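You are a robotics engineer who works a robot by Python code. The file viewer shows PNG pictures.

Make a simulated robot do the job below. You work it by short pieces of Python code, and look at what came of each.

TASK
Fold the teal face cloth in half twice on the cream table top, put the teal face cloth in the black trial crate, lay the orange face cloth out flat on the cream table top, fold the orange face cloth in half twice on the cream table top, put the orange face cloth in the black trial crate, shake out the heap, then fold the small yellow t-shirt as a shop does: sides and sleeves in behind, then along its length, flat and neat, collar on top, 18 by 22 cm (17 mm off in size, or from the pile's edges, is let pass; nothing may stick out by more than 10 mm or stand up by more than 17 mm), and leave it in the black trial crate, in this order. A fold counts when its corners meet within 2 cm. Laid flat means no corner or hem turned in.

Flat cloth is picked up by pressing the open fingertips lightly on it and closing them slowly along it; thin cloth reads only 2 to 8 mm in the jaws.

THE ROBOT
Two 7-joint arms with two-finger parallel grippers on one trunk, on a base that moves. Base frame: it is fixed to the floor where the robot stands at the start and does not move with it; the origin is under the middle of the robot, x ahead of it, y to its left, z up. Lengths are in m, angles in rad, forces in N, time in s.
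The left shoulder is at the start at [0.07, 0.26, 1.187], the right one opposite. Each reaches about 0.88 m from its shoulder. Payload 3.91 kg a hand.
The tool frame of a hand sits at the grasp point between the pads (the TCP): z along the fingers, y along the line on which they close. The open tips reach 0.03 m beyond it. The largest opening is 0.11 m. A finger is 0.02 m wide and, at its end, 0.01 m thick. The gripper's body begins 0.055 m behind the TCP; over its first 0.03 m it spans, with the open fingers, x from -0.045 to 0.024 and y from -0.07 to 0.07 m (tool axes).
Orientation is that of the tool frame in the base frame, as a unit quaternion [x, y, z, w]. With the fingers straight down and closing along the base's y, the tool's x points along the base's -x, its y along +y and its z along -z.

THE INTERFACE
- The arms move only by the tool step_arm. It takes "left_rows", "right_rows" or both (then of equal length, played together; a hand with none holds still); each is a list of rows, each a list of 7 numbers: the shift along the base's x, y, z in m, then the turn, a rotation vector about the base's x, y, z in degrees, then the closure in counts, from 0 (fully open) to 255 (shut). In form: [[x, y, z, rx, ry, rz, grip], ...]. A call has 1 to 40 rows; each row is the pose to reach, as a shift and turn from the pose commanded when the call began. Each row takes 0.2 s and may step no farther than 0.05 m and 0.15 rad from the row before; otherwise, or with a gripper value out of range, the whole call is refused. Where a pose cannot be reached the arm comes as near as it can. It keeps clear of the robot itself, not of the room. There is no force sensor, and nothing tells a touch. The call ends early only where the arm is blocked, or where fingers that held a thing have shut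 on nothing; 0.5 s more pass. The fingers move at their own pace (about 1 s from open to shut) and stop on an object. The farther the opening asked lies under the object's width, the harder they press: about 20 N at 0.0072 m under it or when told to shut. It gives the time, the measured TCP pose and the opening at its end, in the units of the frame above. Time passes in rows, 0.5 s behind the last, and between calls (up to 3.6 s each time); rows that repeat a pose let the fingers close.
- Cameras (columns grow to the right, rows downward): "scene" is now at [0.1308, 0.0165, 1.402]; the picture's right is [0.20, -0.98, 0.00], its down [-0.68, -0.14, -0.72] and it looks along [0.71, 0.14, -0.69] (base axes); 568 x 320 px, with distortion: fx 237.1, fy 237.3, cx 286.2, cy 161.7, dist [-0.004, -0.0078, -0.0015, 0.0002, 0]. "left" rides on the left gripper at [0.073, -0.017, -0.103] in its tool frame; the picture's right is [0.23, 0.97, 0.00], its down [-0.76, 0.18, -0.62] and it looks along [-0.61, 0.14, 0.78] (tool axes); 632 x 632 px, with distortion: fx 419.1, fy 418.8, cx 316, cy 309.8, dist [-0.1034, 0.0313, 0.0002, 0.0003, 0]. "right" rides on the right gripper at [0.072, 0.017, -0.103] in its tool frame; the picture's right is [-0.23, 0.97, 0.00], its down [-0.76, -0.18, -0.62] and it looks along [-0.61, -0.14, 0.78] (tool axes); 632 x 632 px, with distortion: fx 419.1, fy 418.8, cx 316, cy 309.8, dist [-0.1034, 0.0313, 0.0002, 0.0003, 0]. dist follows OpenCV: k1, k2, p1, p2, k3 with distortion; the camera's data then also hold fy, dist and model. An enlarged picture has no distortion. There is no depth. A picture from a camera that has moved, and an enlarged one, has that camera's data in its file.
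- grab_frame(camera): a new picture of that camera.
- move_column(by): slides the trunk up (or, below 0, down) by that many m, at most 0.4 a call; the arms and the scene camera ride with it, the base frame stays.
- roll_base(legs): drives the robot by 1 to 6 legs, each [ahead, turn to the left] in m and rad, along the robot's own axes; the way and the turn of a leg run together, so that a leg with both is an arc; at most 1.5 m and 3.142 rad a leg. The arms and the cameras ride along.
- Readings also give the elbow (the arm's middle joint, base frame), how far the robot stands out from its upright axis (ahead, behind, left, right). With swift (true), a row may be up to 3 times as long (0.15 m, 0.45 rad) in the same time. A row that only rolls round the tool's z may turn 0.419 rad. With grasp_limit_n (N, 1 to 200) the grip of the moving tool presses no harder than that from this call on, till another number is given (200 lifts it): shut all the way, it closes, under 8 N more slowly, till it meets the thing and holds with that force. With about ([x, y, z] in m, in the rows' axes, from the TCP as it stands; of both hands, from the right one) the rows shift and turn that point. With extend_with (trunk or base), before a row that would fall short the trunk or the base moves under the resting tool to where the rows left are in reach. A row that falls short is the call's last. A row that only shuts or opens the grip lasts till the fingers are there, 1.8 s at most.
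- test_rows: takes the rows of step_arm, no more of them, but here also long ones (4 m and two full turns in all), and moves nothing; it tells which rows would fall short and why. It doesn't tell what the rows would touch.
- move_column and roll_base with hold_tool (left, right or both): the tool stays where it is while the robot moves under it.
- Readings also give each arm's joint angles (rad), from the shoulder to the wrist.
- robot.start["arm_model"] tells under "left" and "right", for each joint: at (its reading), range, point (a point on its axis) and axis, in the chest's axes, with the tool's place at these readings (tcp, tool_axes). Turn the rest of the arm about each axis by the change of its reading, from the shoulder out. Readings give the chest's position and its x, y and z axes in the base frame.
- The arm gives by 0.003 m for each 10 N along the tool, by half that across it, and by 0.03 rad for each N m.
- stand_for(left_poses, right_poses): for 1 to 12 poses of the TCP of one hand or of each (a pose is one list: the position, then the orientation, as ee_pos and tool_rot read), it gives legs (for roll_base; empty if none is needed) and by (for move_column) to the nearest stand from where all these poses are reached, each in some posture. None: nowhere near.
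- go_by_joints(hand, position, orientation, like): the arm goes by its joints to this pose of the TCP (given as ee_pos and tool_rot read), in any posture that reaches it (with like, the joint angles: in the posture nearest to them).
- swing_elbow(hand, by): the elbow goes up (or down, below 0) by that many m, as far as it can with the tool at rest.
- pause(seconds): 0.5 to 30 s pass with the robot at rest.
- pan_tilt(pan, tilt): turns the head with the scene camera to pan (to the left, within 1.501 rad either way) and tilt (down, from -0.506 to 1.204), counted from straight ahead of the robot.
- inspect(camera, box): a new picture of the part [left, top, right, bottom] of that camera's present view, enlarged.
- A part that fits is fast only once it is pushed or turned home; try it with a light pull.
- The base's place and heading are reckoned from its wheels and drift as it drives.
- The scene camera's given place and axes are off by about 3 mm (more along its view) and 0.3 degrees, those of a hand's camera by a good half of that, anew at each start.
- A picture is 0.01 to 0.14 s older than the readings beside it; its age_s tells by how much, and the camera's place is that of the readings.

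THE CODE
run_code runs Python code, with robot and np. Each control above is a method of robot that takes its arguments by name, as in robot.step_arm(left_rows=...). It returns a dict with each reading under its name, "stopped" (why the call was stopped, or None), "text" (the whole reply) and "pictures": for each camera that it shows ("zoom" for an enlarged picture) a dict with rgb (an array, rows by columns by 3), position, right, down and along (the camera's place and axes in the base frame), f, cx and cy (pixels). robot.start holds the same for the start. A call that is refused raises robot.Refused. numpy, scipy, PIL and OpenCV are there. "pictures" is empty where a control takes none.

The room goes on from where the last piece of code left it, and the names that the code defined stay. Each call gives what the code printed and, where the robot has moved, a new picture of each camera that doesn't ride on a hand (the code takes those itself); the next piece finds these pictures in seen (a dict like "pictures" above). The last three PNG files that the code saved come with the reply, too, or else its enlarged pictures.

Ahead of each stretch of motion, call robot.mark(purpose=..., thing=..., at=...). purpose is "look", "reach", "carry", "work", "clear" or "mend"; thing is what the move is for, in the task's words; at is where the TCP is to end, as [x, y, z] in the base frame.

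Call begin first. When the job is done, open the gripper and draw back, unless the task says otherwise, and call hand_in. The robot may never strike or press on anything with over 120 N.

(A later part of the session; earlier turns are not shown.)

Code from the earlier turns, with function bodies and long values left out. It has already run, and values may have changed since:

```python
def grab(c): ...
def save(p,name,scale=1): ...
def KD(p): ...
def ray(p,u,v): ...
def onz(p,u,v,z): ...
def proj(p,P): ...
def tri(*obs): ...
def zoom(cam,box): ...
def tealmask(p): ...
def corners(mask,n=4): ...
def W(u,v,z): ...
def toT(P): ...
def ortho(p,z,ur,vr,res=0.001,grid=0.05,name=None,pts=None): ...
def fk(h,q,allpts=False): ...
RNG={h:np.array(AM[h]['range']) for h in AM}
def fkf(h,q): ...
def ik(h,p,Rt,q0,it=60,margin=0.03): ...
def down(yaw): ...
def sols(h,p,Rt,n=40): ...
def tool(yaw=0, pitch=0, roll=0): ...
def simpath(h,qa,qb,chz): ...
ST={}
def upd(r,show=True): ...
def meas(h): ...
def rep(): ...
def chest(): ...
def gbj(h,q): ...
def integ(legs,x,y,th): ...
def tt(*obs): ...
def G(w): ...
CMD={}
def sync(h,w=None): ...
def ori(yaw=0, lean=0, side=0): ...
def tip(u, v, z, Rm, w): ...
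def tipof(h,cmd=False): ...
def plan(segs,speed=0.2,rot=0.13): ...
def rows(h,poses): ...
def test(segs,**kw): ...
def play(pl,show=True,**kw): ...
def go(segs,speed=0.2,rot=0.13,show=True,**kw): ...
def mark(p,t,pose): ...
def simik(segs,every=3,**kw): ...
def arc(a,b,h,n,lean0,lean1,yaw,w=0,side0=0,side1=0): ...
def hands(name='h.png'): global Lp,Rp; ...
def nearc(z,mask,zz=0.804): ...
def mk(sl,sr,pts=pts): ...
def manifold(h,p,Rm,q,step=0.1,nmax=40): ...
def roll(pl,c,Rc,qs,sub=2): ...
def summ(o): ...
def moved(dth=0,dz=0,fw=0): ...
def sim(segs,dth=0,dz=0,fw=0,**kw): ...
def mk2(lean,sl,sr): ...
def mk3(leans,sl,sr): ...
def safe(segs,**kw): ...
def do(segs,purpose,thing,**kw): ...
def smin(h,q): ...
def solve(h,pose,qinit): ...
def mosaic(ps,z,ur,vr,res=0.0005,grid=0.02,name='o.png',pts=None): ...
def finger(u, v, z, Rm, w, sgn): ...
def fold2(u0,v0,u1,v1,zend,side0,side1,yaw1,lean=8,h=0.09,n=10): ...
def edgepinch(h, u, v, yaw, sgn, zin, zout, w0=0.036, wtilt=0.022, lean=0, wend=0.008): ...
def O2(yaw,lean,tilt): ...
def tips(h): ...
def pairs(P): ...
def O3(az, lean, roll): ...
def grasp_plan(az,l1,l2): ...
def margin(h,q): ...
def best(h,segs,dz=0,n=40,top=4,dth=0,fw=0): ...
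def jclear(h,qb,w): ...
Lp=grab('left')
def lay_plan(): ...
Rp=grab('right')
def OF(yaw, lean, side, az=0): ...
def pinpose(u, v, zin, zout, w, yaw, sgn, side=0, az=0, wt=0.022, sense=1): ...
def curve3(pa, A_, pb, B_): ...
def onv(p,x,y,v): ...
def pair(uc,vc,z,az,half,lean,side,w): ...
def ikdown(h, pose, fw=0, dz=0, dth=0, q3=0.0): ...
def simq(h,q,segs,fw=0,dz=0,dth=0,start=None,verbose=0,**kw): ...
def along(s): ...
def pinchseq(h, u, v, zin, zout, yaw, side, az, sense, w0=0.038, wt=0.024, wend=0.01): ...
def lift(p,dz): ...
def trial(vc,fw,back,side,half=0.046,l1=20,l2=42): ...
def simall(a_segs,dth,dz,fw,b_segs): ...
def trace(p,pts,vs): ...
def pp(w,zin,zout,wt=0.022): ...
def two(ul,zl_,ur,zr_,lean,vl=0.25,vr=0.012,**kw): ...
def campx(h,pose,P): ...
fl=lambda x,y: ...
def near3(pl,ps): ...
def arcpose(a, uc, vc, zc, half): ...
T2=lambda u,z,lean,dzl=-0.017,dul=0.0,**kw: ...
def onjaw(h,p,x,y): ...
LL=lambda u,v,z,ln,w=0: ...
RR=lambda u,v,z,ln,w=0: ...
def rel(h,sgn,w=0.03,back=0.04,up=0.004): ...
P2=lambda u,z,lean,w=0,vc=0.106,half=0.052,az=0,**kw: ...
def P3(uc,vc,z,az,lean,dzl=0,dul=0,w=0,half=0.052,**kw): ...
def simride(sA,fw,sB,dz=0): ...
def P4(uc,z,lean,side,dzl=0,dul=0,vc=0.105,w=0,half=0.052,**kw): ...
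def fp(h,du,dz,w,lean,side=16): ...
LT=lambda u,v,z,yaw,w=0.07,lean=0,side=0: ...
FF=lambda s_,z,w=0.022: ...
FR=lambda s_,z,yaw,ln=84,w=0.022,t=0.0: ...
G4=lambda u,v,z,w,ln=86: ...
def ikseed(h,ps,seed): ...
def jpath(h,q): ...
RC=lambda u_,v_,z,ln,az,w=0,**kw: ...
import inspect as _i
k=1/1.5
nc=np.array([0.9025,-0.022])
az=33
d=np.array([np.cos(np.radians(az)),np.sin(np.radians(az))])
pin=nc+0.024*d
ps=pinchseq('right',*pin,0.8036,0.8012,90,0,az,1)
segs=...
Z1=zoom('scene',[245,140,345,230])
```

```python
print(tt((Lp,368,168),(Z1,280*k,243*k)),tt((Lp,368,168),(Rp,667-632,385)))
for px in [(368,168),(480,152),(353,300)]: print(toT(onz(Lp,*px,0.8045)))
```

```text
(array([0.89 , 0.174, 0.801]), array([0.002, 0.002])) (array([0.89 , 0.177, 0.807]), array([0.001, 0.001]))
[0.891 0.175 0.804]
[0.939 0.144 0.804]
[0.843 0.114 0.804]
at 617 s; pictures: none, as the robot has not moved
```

```python
lc=np.array([0.891,0.175]);az=-75;d=np.array([np.cos(np.radians(-80)),np.sin(np.radians(-80))])
pin=lc+0.024*d
ps=pinchseq('left',*pin,0.8036,0.8012,-90,0,az,1)
segs=[dict(L=lift(ps[0],0.012),v=0.12),dict(L=ps[0],v=0.04)]+[dict(L=p,n=1) for p in ps[1:-1]]+[dict(L=ps[-1],n=3)]
do(segs,'reach','orange face cloth')
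hands()
```

```text
l q2min -0.14 elb v 0.308..0.314 q5 -0.52..-0.48 q6 -1.47..-1.32 q7 -2.05..-1.90 emax 0.0003 end [ 0.484 -0.128 -0.314  0.909 -0.494 -1.32  -2.05 ]
13 rows: every row is in reach
l tcpT [0.8935, 0.1585, 0.8337] w 0.0031 elbT [0.627 0.309 1.104] q [0.489, -0.126, -0.318, 0.904, -0.51, -1.316, -2.032]
r tcpT [0.7413, -0.0283, 0.8495] w 0.0028 elbT [ 0.415 -0.135  1.041] q [-0.096, -0.021, -0.288, 1.74, -0.056, -1.485, -1.815]
t 619.8 base [0.3233, 0.1738, 0.195] chest [0.3244, 0.1772, 1.4204] out [0.63, 0.28, 0.32, 0.32]
l tip [0.8943, 0.1556, 0.8039] err [ 0.4 -0.6  0.8]
at 620 s; pictures: scene, h.png
```

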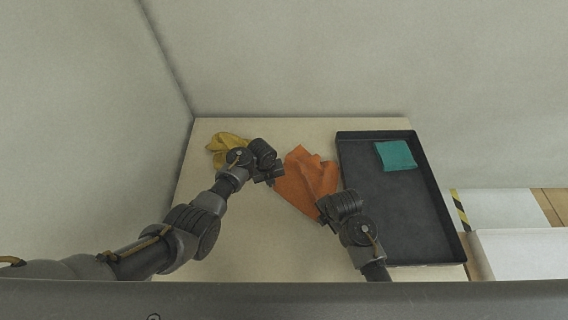

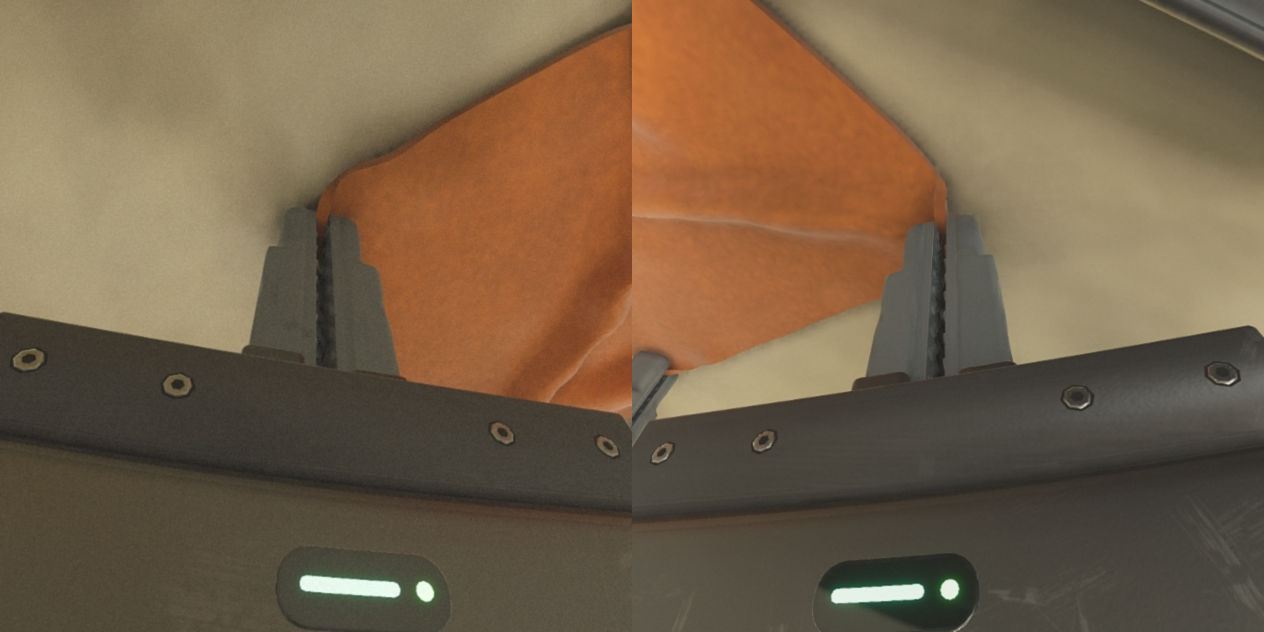

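```python
def HH(u,z,lean,az,vc=0.06,half=0.12,w=0,**kw): return dict(L=tip(u,vc+half,z,OF(-90,lean,0,-az),w),R=tip(u,vc-half,z,OF(90,lean,0,az),w),**kw)
s1=dict(L=tip(0.905,0.165,0.83,OF(-90,18,0,-55),0),R=tip(0.785,-0.035,0.845,OF(90,20,0,28),0),v=0.1)
s2=dict(L=tip(0.94,0.175,0.93,OF(-90,45,0,-25),0),R=tip(0.89,-0.05,0.935,OF(90,45,0,20),0),v=0.15)
s3=HH(1.01,1.11,72,12,v=0.15)
lay=[HH(0.98,1.065,68,12),HH(0.87,1.02,60,15,0.075),HH(0.76,0.91,38,25,0.09),HH(0.66,0.812,15,40,0.10)]
sim([s1,s2,s3]);sim([s1,s2,s3]+lay)
```

```text
l q2min -0.21 elb v 0.280..0.312 q5 -0.51..0.20 q6 -1.32..-0.78 q7 -1.99..-1.71 emax 0.0001 end [ 0.187 -0.211 -0.263  1.823  0.199 -0.778 -1.825]
   r q2min -0.37 elb v -0.131..-0.025 q5 -0.46..-0.06 q6 -1.46..-0.86 q7 -1.92..-1.81 emax 0.0002 end [ 0.212 -0.371  0.294  1.881 -0.401 -0.86  -1.808]
   l q2min -0.21 elb v 0.280..0.382 q5 -0.51..0.22 q6 -1.33..-0.77 q7 -1.99..-1.71 emax 0.0003 end [-0.323  0.065 -0.376  1.902 -0.095 -1.329 -1.796]
   r q2min -0.37 elb v -0.140..-0.022 q5 -0.57..-0.06 q6 -1.46..-0.85 q7 -1.97..-1.73 emax 0.0003 end [-0.353 -0.008 -0.272  1.908 -0.073 -1.334 -1.964]
at 620 s; pictures: none, as the robot has not moved
```

```python
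s2=dict(L=tip(0.94,0.175,0.93,OF(-90,45,0,-22),0),R=tip(0.89,-0.05,0.935,OF(90,45,0,12),0),v=0.15)
s3=dict(L=tip(1.01,0.18,1.11,OF(-90,70,0,-10),0),R=tip(1.01,-0.058,1.11,OF(90,70,0,2),0),v=0.15)
do([s1,s2,s3],'work','orange face cloth')
hands()
Z1=zoom('scene',[235,70,365,190]); save(Z1,'z1.png',1.5)
```

```text
l q2min -0.16 elb v 0.294..0.313 q5 -0.51..0.36 q6 -1.32..-0.82 q7 -1.99..-1.69 emax 0.0001 end [ 0.222 -0.163 -0.37   1.819  0.359 -0.825 -1.825]
   r q2min -0.21 elb v -0.131..-0.070 q5 -0.10..0.28 q6 -1.46..-0.83 q7 -1.91..-1.80 emax 0.0001 end [ 0.184 -0.211 -0.142  1.883  0.283 -0.834 -1.906]
17 rows: every row is in reach
l tcpT [0.983, 0.1852, 1.1201] w 0.0028 elbT [0.542 0.312 1.064] q [0.243, -0.11, -0.435, 1.819, 0.4, -0.838, -1.77]
r tcpT [0.9837, -0.0591, 1.1201] w 0.0025 elbT [ 0.526 -0.103  1.059] q [0.199, -0.113, -0.239, 1.88, 0.328, -0.845, -1.803]
t 623.7 base [0.3233, 0.1738, 0.195] chest [0.3255, 0.1778, 1.4206] out [0.66, 0.28, 0.32, 0.32]
l tip [1.0108, 0.1804, 1.1098] err [ 0.8  0.4 -0.2]
r tip [1.0119, -0.058, 1.1099] err [ 1.9 -0.  -0.1]
at 625 s; pictures: scene, h.png, z1.png
```

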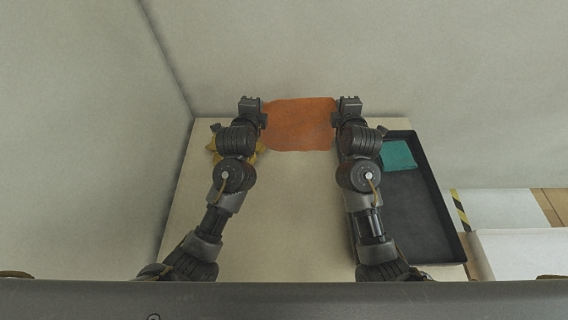

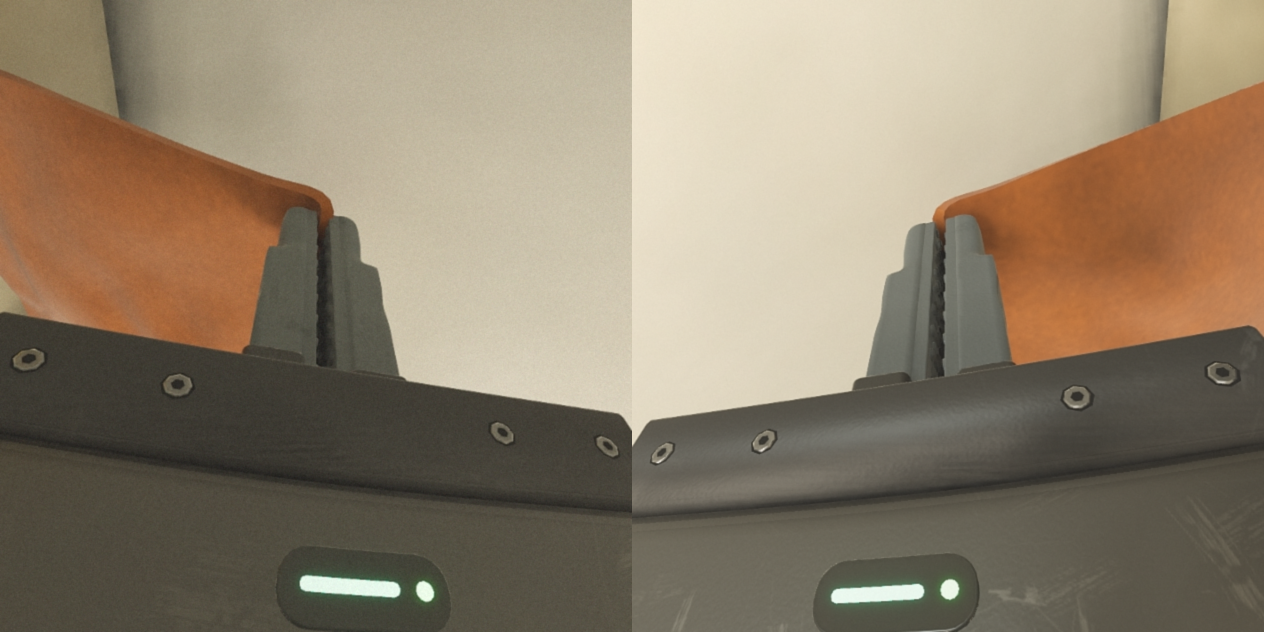

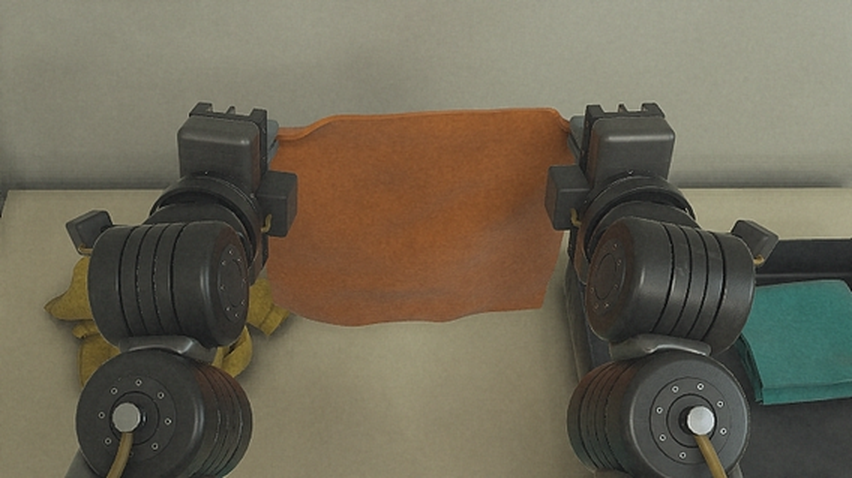

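```python
Z1=zoom('scene',[255,90,345,160]); save(Z1,'z1.png',1.6)
ZL=zoom('left',[0,200,160,360]); save(ZL,'zl.png',1)
```

```text
at 627 s; pictures: z1.png, zl.png
```

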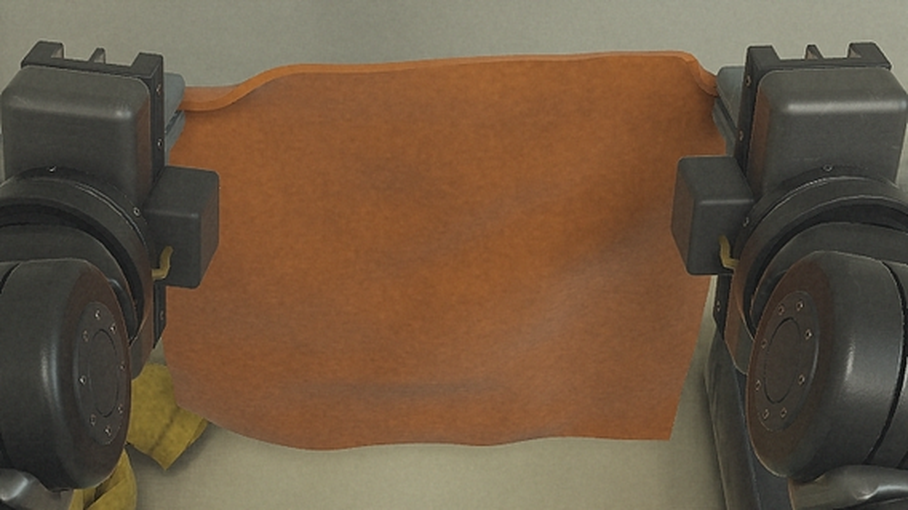

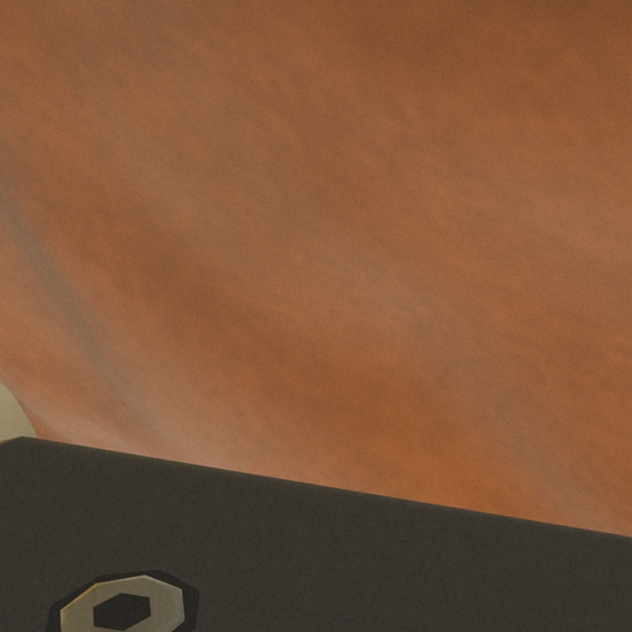

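```python
def HH(u,z,lean,az,vc=0.06,half=0.119,w=0,**kw): return dict(L=tip(u,vc+half,z,OF(-90,lean,0,-az),w),R=tip(u,vc-half,z,OF(90,lean,0,az),w),**kw)
lay=[HH(0.975,1.068,68,6,0.065),HH(0.85,1.035,62,10,0.10),HH(0.745,0.92,45,20,0.10,0.121),HH(0.665,0.832,30,32,0.10,0.122,v=0.15),HH(0.635,0.810,25,35,0.10,0.123,v=0.1)]
print(safe(lay))
```

```text
l q2min -0.13 elb v 0.304..0.469 q5 0.01..0.56 q6 -1.04..-0.75 q7 -1.91..-1.47 emax 0.0001 end [-0.359  0.316 -0.62   1.948  0.012 -1.04  -1.492]
   r q2min -0.10 elb v -0.220..-0.105 q5 -0.16..0.30 q6 -1.03..-0.82 q7 -1.88..-1.55 emax 0.0001 end [-0.434  0.216 -0.416  1.953 -0.141 -1.035 -1.586]
16 rows: every row is in reach
LEFT ELBOW NEAR WALL
False
at 627 s; pictures: scene
```

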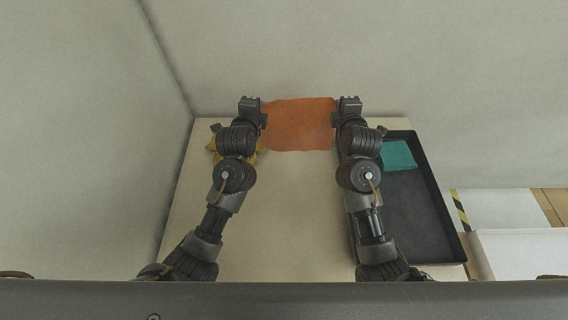

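```python
lay=[HH(0.975,1.068,68,6,0.065),HH(0.85,1.035,62,8,0.095),HH(0.745,0.92,42,14,0.095,0.121),HH(0.67,0.832,25,24,0.095,0.122,v=0.15),HH(0.642,0.810,18,28,0.095,0.123,v=0.1)]
do(lay,'work','orange face cloth')
hands()
Z1=zoom('scene',[225,160,355,280]); save(Z1,'z1.png',1.6)
```

```text
l q2min -0.13 elb v 0.304..0.397 q5 0.36..0.64 q6 -1.21..-0.75 q7 -1.99..-1.82 emax 0.0002 end [-0.368  0.119 -0.571  1.924  0.366 -1.214 -1.858]
   r q2min -0.12 elb v -0.164..-0.096 q5 0.13..0.36 q6 -1.21..-0.82 q7 -1.93..-1.70 emax 0.0001 end [-0.422  0.064 -0.39   1.946  0.175 -1.212 -1.877]
16 rows: every row is in reach
l tcpT [0.6337, 0.2222, 0.8382] w 0.0028 elbT [0.313 0.397 1.059] q [-0.37, 0.119, -0.562, 1.923, 0.344, -1.21, -1.841]
r tcpT [0.6341, -0.0321, 0.839] w 0.0025 elbT [ 0.292 -0.166  1.064] q [-0.422, 0.07, -0.387, 1.948, 0.147, -1.206, -1.845]
t 630.4 base [0.3234, 0.1738, 0.195] chest [0.3245, 0.1774, 1.4205] out [0.32, 0.28, 0.36, 0.34]
l tip [0.6419, 0.2177, 0.8097] err [-0.1 -0.3 -0.3]
r tip [0.6424, -0.0276, 0.8105] err [0.4 0.4 0.5]
at 630 s; pictures: scene, h.png, z1.png
```

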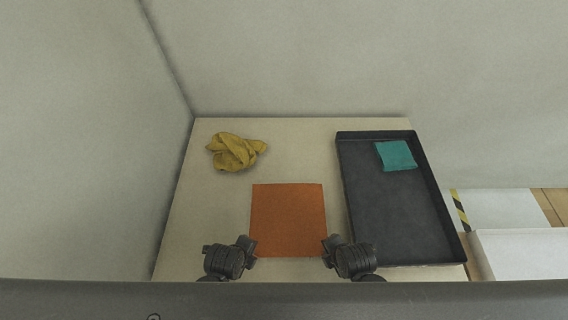

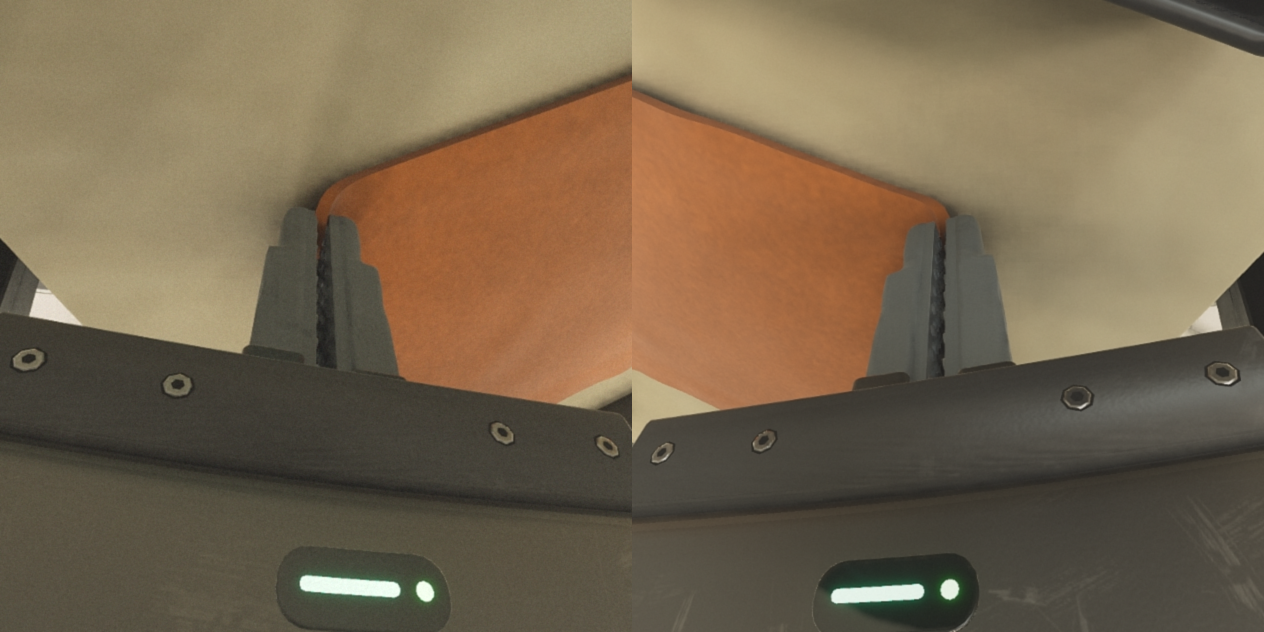

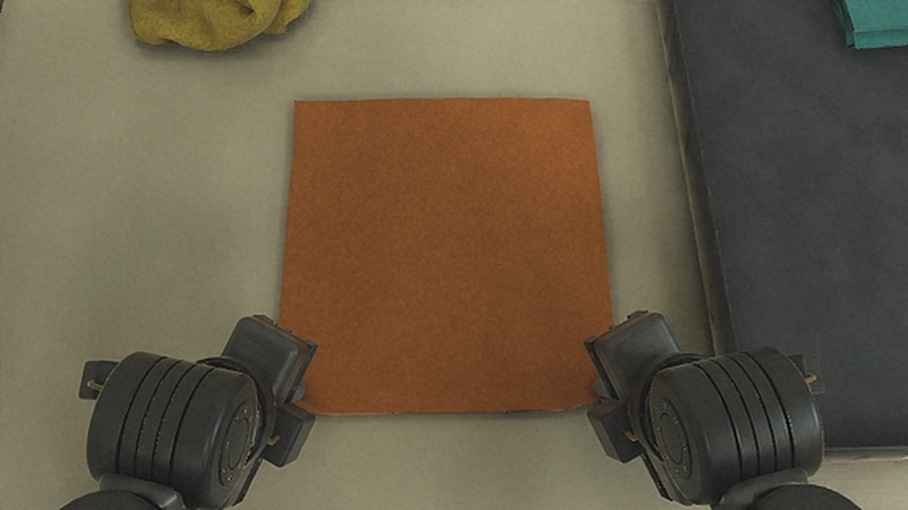

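```python
k=1/1.6
FL=toT(onz(Z1,294*k,101*k,0.804));FR=toT(onz(Z1,588*k,100*k,0.804));print(FL,FR)
def pinstill(h,lean,az,w,dz=0,du=0):
    sg=1 if h=='left' else -1   # far finger
    p,Rm,_=CMD[h];f=toT(p+0.03*Rm[:,2]+sg*0.0015*Rm[:,1])
    return finger(f[0]+du,f[1],f[2]+dz,OF(-90*sg,lean,0,-az*sg),w,sg)
a=dict(L=pinstill('left',4,28,0.03),R=pinstill('right',4,28,0.03),n=3)
b=dict(L=pinstill('left',8,24,0.036,0.035,0.0),R=pinstill('right',8,24,0.036,0.035,0.0),v=0.12)
c=dict(L=tip(FL[0]-0.012,FL[1]-0.013,0.845,OF(-90,10,0,0),0.038),R=tip(FR[0]-0.012,FR[1]+0.013,0.845,OF(90,10,0,0),0.038))
for h in 'LR':
    p,Rm,w=a[h];print([toT(p+0.03*Rm[:,2]+s*w/2*Rm[:,1]).round(4) for s in (1,-1)])
do([a,b,c],'clear','orange face cloth')
hands()
Z1=zoom('scene',[225,160,355,280]); save(Z1,'z1.png',1.6)
```

```text
[0.895 0.234 0.804] [ 0.894 -0.033  0.804]
[array([0.643, 0.217, 0.81 ]), array([0.617, 0.231, 0.808])]
[array([ 0.617, -0.041,  0.808]), array([ 0.643, -0.027,  0.81 ])]
   l q2min -0.11 elb v 0.312..0.459 q5 0.46..0.62 q6 -1.60..-1.33 q7 -1.85..-1.61 emax 0.0002 end [ 0.287 -0.112 -0.431  1.339  0.594 -1.472 -1.713]
   r q2min -0.09 elb v -0.233..-0.109 q5 0.27..0.46 q6 -1.59..-1.32 q7 -1.85..-1.62 emax 0.0002 end [ 0.276 -0.087 -0.407  1.366  0.455 -1.484 -1.62 ]
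12 rows: every row is in reach
l tcpT [0.8802, 0.2209, 0.8734] w 0.0387 elbT [0.56  0.309 1.07 ] q [0.29, -0.119, -0.415, 1.33, 0.586, -1.468, -1.717]
r tcpT [0.8784, -0.0207, 0.8734] w 0.0363 elbT [ 0.551 -0.108  1.066] q [0.276, -0.089, -0.396, 1.363, 0.433, -1.475, -1.606]
t 634.1 base [0.3234, 0.1738, 0.195] chest [0.3244, 0.1772, 1.4202] out [0.57, 0.28, 0.32, 0.32]
l tip [0.8853, 0.2208, 0.8438] err [ 1.9  0.2 -1.2]
r tip [0.8837, -0.0206, 0.8439] err [ 2.  -0.3 -1.1]
at 634 s; pictures: scene, h.png, z1.png
```

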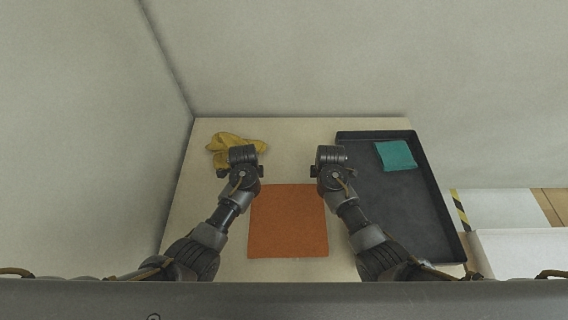

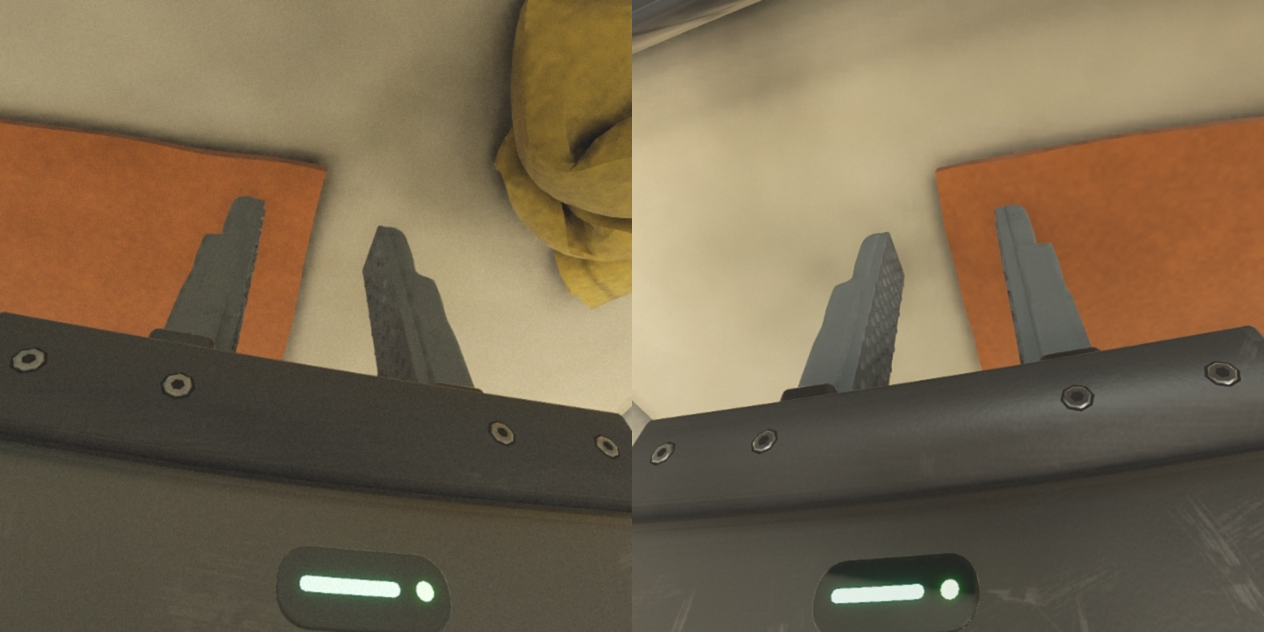

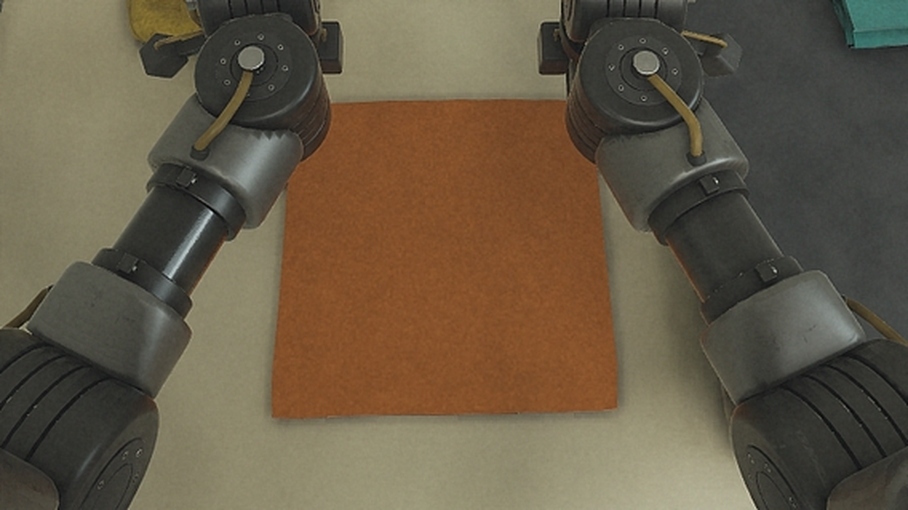

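```python
NL=toT(onz(Z1,272*k,417*k,0.804));NR=toT(onz(Z1,617*k,408*k,0.804));print(NL,NR)
FLh=toT(onz(Lp,326,171,0.804));FRh=toT(onz(Rp,936-632,172,0.804));print(FLh,FRh,FL,FR)
print(toT(onz(Lp,300,290,0.804)),toT(onz(Rp,962-632,290,0.804)))
print(np.linalg.norm(NL-FL),np.linalg.norm(NR-FR),np.linalg.norm(NL-NR),np.linalg.norm(FL-FR))
```

```text
[0.625 0.232 0.804] [ 0.629 -0.032  0.804]
[0.894 0.234 0.804] [ 0.894 -0.032  0.804] [0.895 0.234 0.804] [ 0.894 -0.033  0.804]
[0.896 0.17  0.804] [0.897 0.032 0.804]
0.2701614053585415 0.2646713410707473 0.2636264148607987 0.2668857051823535
at 634 s; pictures: none, as the robot has not moved
```

```python
pl_=pinchseq('left',0.873,0.222,0.8036,0.8012,-90,0,0,-1);pr_=pinchseq('right',0.873,-0.020,0.8036,0.8012,90,0,0,-1)
segs=[dict(L=lift(pl_[0],0.012),R=lift(pr_[0],0.012),v=0.12),dict(L=pl_[0],R=pr_[0],v=0.04)]+[dict(L=a_,R=b_,n=1) for a_,b_ in zip(pl_[1:-1],pr_[1:-1])]+[dict(L=pl_[-1],R=pr_[-1],n=3)]
do(segs,'reach','orange face cloth')
hands()
Z1=zoom('scene',[225,160,355,280]); save(Z1,'z1.png',1.6)
```

```text
l q2min -0.20 elb v 0.282..0.297 q5 0.47..0.54 q6 -1.50..-1.45 q7 -1.73..-1.73 emax 0.0003 end [ 0.45  -0.197 -0.251  0.932  0.486 -1.505 -1.731]
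   r q2min -0.18 elb v -0.095..-0.080 q5 0.34..0.40 q6 -1.52..-1.47 q7 -1.63..-1.62 emax 0.0002 end [ 0.444 -0.173 -0.245  0.953  0.353 -1.519 -1.633]
11 rows: every row is in reach
l tcpT [0.883, 0.2217, 0.8337] w 0.0053 elbT [0.615 0.285 1.102] q [0.457, -0.197, -0.241, 0.923, 0.457, -1.503, -1.714]
r tcpT [0.883, -0.0199, 0.8348] w 0.0053 elbT [ 0.61  -0.082  1.099] q [0.449, -0.173, -0.232, 0.951, 0.326, -1.52, -1.618]
t 637.5 base [0.3233, 0.1738, 0.195] chest [0.3231, 0.1773, 1.4203] out [0.6, 0.28, 0.33, 0.33]
l tip [0.88, 0.2216, 0.8039] err [ 2.  -0.4  0.8]
r tip [0.8801, -0.0197, 0.8049] err [2.1 0.3 1.8]
at 638 s; pictures: scene, h.png, z1.png
```

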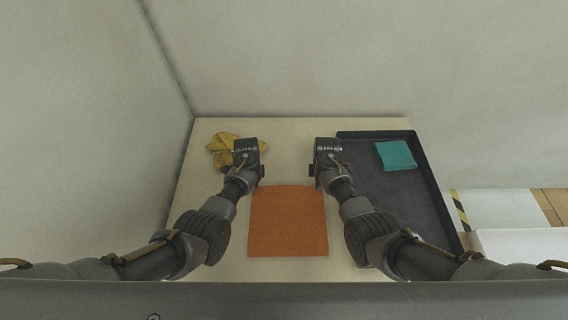

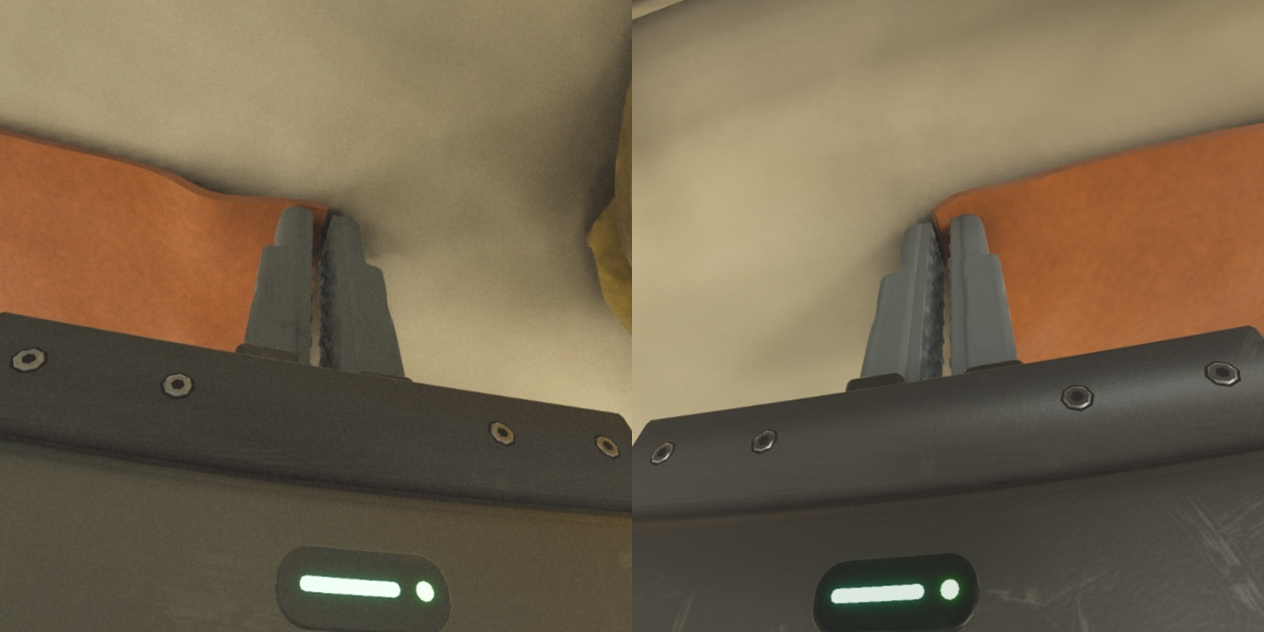

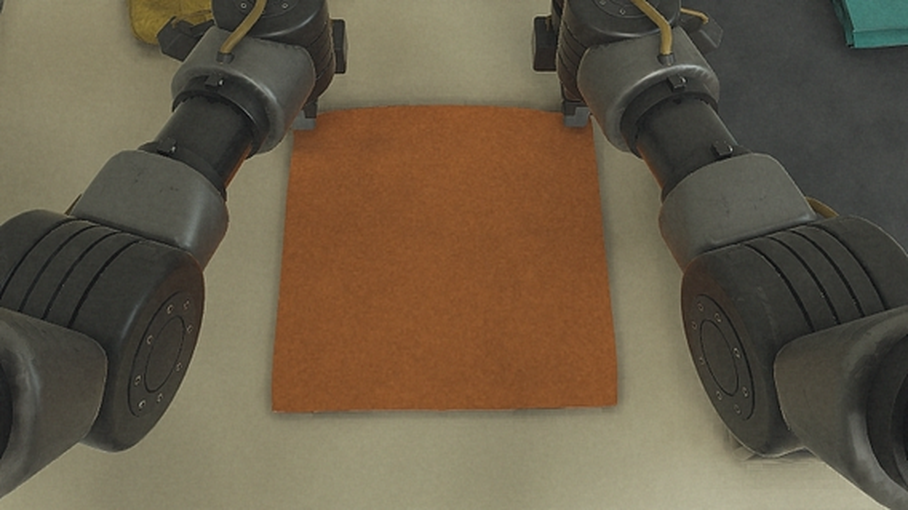

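```python
ZL=zoom('left',[260,160,380,280]);ZR=zoom('right',[245,160,365,280]);save(np.hstack([ZL['rgb'],ZR['rgb']]),'zz.png')
rep()
```

```text
l tcpT [0.883, 0.2217, 0.8337] w 0.0053 elbT [0.615 0.285 1.102] q [0.457, -0.197, -0.241, 0.923, 0.457, -1.503, -1.714]
r tcpT [0.883, -0.0199, 0.8348] w 0.0053 elbT [ 0.61  -0.082  1.099] q [0.449, -0.173, -0.232, 0.951, 0.326, -1.52, -1.618]
t 637.5 base [0.3233, 0.1738, 0.195] chest [0.3231, 0.1773, 1.4203] out [0.6, 0.28, 0.33, 0.33]
at 638 s; pictures: zz.png
```

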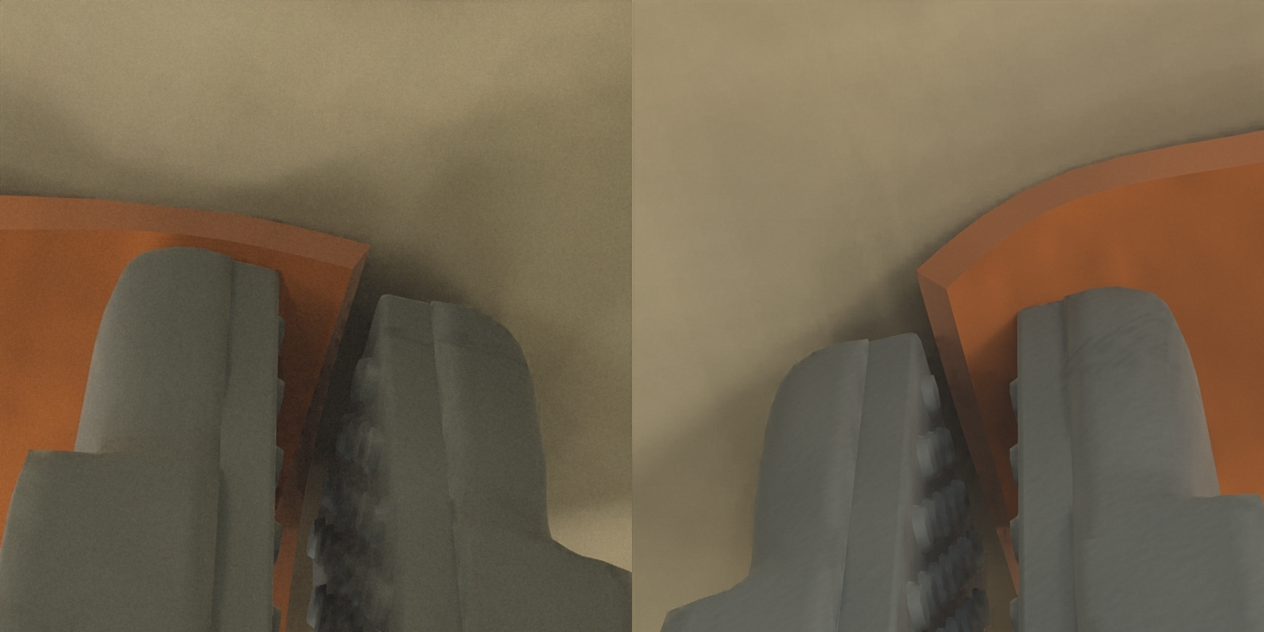

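```python
F1=lambda u,z,lean,vl=0.222,vr=-0.020,dul=0,az=0,**kw: dict(L=tip(u+dul,vl,z,OF(-90,lean,0,-az),0),R=tip(u,vr,z,OF(90,lean,0,az),0),**kw)
do([F1(0.872,0.826,0,v=0.06)],'work','orange face cloth')
ZL=zoom('left',[240,140,400,300]);ZR=zoom('right',[225,140,385,300]);save(np.hstack([ZL['rgb'],ZR['rgb']]),'zz.png')
```

```text
l q2min -0.18 elb v 0.290..0.300 q5 0.49..0.53 q6 -1.55..-1.53 q7 -1.71..-1.71 emax 0.0000 end [ 0.357 -0.148 -0.355  1.171  0.532 -1.554 -1.711]
   r q2min -0.16 elb v -0.095..-0.086 q5 0.35..0.38 q6 -1.56..-1.54 q7 -1.61..-1.61 emax 0.0000 end [ 0.349 -0.128 -0.328  1.191  0.378 -1.563 -1.606]
3 rows: every row is in reach
l tcpT [0.8718, 0.2219, 0.8561] w 0.0028 elbT [0.581 0.301 1.08 ] q [0.353, -0.145, -0.358, 1.182, 0.522, -1.56, -1.703]
r tcpT [0.8719, -0.0204, 0.8553] w 0.0028 elbT [ 0.575 -0.096  1.078] q [0.342, -0.127, -0.326, 1.203, 0.37, -1.562, -1.6]
t 639.3 base [0.3233, 0.1738, 0.195] chest [0.3246, 0.1773, 1.4202] out [0.58, 0.28, 0.32, 0.32]
l tip [0.8718, 0.2219, 0.8261] err [-0.2 -0.1  0.1]
r tip [0.872, -0.0203, 0.8253] err [-0.  -0.3 -0.7]
at 639 s; pictures: scene, zz.png
```

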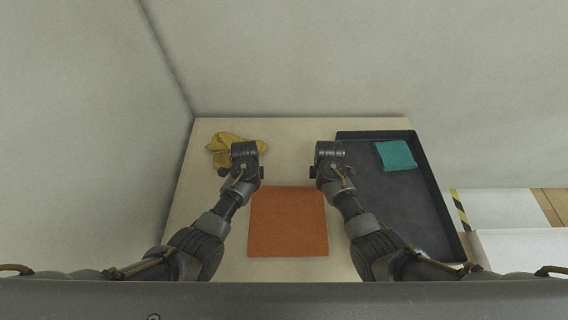

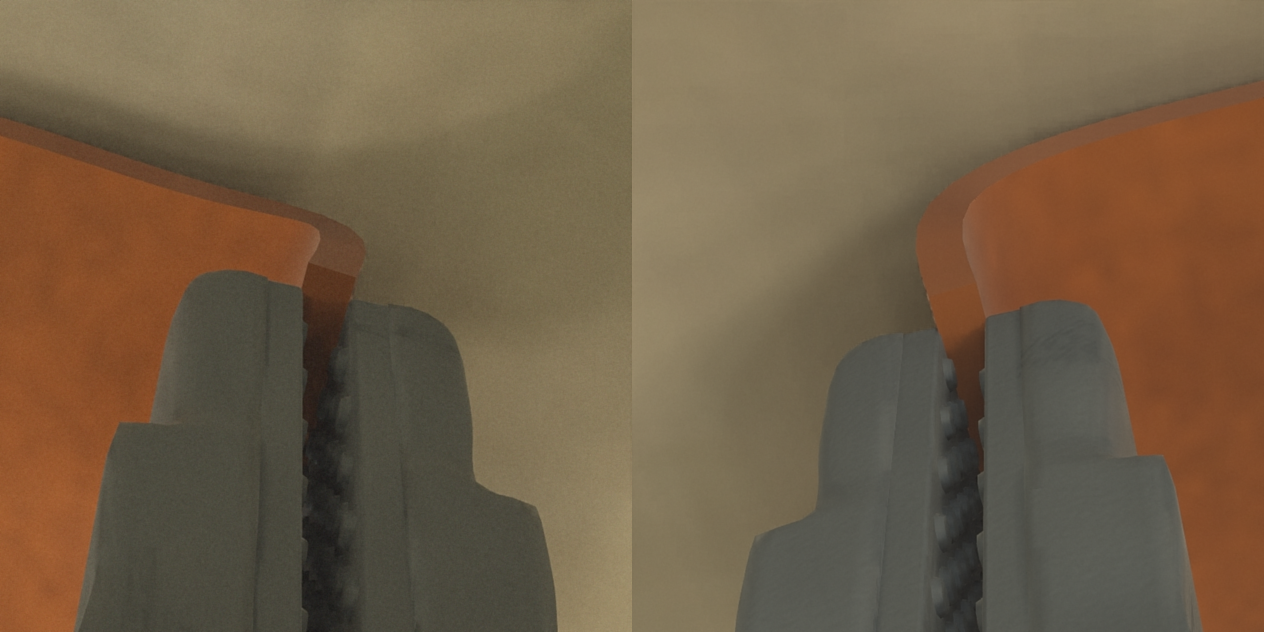

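```python
segs=[F1(0.845,0.86,14,v=0.12),F1(0.775,0.895,27,v=0.15),F1(0.705,0.877,28,v=0.15),F1(0.665,0.84,26,v=0.1)]
do(segs,'work','orange face cloth')
hands()
Z1=zoom('scene',[225,180,355,280]); save(Z1,'z1.png',1.6)
```

```text
l q2min -0.08 elb v 0.322..0.496 q5 0.59..1.15 q6 -1.55..-1.48 q7 -1.68..-0.62 emax 0.0003 end [ 0.588  0.383 -2.128  1.928  1.148 -1.483 -0.624]
   r q2min -0.07 elb v -0.303..-0.116 q5 0.42..0.96 q6 -1.55..-1.45 q7 -1.57..-0.53 emax 0.0003 end [ 0.567  0.448 -2.053  1.955  0.961 -1.448 -0.532]
11 rows: every row is in reach
LEFT ELBOW NEAR WALL
NOT MOVED
at 639 s; pictures: scene, h.png, z1.png
```

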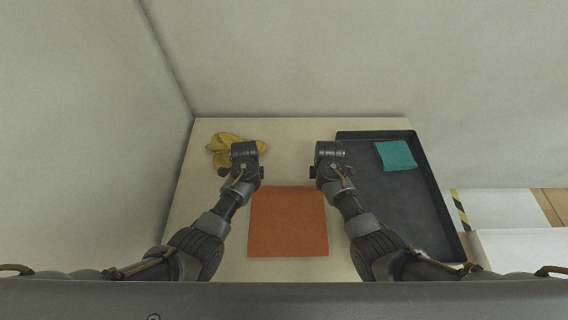

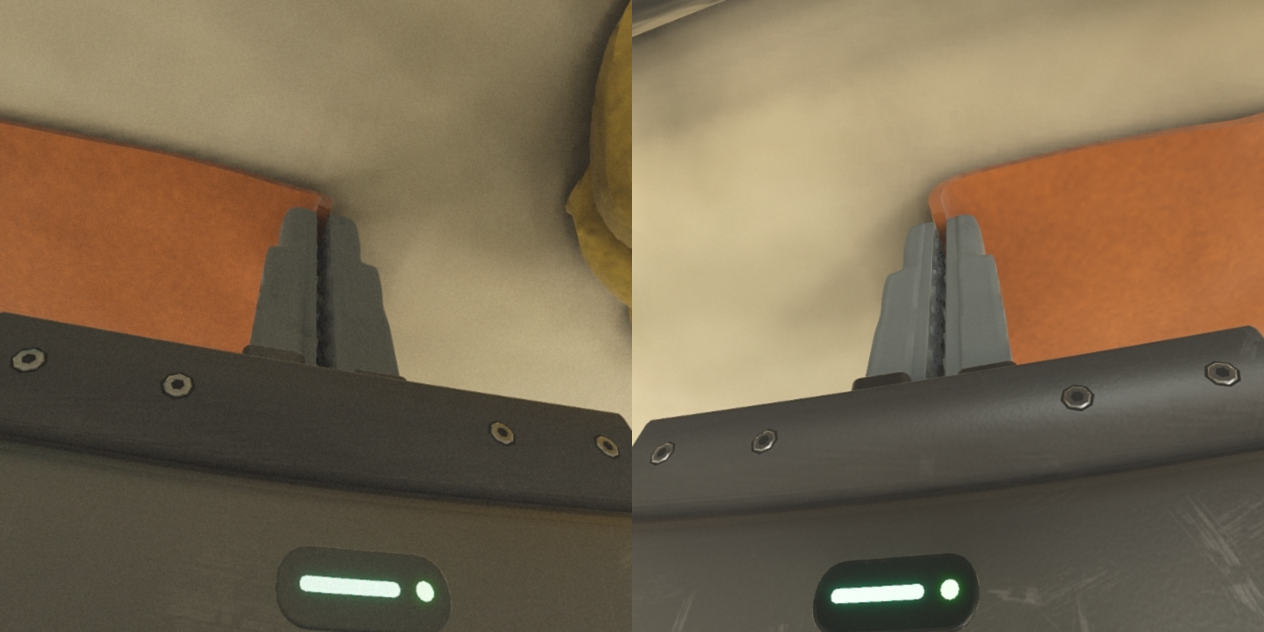

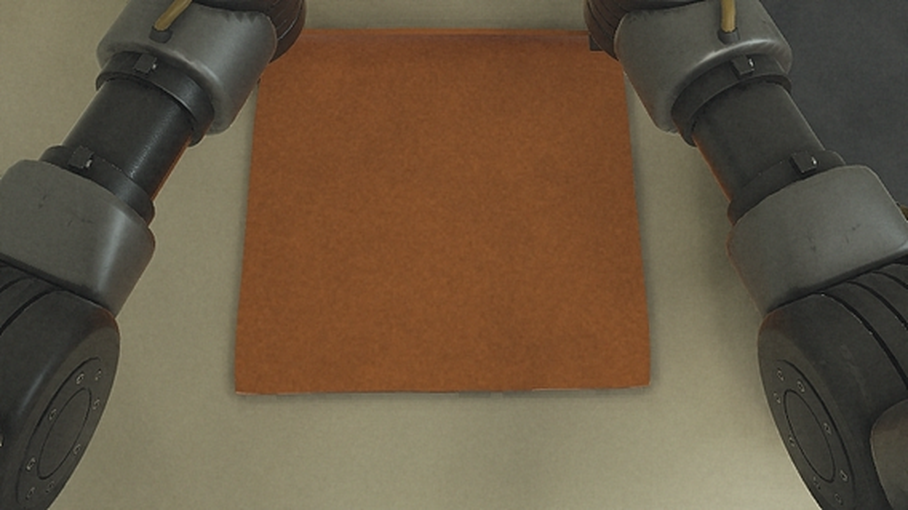

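```python
print(toT(np.array([ST['base'][0],ST['base'][1],0])) if 'base' in ST else [k_ for k_ in ST])
sA=[F1(0.862,0.848,14,v=0.12),F1(0.845,0.878,32,v=0.12)]
o=simride(sA,-0.15,[F1(0.665,0.845,46,v=0.1),F1(0.64,0.817,50,v=0.1)])
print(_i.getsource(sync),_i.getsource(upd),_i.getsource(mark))
```

```text
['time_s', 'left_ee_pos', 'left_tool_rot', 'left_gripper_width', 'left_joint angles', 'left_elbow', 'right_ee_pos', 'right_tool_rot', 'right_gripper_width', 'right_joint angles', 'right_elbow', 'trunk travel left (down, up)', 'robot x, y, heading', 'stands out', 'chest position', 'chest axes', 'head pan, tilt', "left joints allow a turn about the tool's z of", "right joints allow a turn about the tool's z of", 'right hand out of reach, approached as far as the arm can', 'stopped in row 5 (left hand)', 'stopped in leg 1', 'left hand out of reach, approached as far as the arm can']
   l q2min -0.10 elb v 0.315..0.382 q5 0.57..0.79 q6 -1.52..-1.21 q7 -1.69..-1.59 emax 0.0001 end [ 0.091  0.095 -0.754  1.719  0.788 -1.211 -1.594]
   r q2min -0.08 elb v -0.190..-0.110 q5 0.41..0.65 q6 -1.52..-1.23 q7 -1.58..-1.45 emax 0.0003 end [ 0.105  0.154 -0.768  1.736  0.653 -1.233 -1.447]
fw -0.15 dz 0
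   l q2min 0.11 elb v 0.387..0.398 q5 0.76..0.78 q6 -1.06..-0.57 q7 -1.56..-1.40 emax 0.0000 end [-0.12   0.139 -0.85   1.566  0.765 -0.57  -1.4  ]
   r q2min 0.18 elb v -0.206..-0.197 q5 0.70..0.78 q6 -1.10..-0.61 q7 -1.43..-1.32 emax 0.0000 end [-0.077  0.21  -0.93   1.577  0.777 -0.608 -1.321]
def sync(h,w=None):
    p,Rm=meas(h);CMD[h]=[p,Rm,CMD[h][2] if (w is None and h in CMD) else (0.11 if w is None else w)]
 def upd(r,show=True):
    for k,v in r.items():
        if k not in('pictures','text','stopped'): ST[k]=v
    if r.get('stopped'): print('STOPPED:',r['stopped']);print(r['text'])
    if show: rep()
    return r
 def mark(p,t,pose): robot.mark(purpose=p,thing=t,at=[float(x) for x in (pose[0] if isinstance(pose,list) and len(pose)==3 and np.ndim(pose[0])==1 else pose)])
at 639 s; pictures: none, as the robot has not moved
```

```python
if do(sA,'work','orange face cloth'):
    robot.mark(purpose='work',thing='orange face cloth',at=W(0.68,0.222,0.90).tolist())
    upd(robot.roll_base(legs=[[-0.15,0]]));sync('left');sync('right');print(tipof('left'),tipof('right'))
hands()
Z1=zoom('scene',[225,130,355,230]); save(Z1,'z1.png',1.6)
```

```text
l q2min -0.10 elb v 0.315..0.382 q5 0.57..0.79 q6 -1.52..-1.21 q7 -1.69..-1.59 emax 0.0001 end [ 0.091  0.094 -0.754  1.719  0.789 -1.211 -1.594]
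   r q2min -0.08 elb v -0.190..-0.110 q5 0.41..0.65 q6 -1.52..-1.23 q7 -1.58..-1.45 emax 0.0003 end [ 0.105  0.154 -0.768  1.736  0.653 -1.234 -1.447]
5 rows: every row is in reach
l tcpT [0.8293, 0.2218, 0.9031] w 0.0025 elbT [0.486 0.389 1.046] q [0.103, 0.115, -0.778, 1.721, 0.766, -1.222, -1.545]
r tcpT [0.8297, -0.0199, 0.9028] w 0.0025 elbT [ 0.477 -0.18   1.046] q [0.087, 0.124, -0.733, 1.733, 0.675, -1.216, -1.511]
t 640.8 base [0.3234, 0.1738, 0.195] chest [0.325, 0.1774, 1.4203] out [0.5, 0.28, 0.35, 0.36]
l tip [0.8452, 0.2217, 0.8776] err [ 0.2 -0.3 -0.4]
r tip [0.8456, -0.0198, 0.8774] err [ 0.6  0.2 -0.6]
l tcpT [0.6847, 0.2219, 0.9027] w 0.0025 elbT [0.342 0.39  1.046] q [0.103, 0.115, -0.78, 1.721, 0.77, -1.223, -1.546]
r tcpT [0.6844, -0.0195, 0.9024] w 0.0025 elbT [ 0.332 -0.179  1.046] q [0.087, 0.126, -0.735, 1.733, 0.677, -1.218, -1.511]
t 642.9 base [0.1789, 0.1479, 0.194] chest [0.1834, 0.1491, 1.4203] out [0.5, 0.28, 0.35, 0.36]
[0.7   0.222 0.877] [ 0.7   -0.019  0.877]
at 643 s; pictures: scene, h.png, z1.png
```

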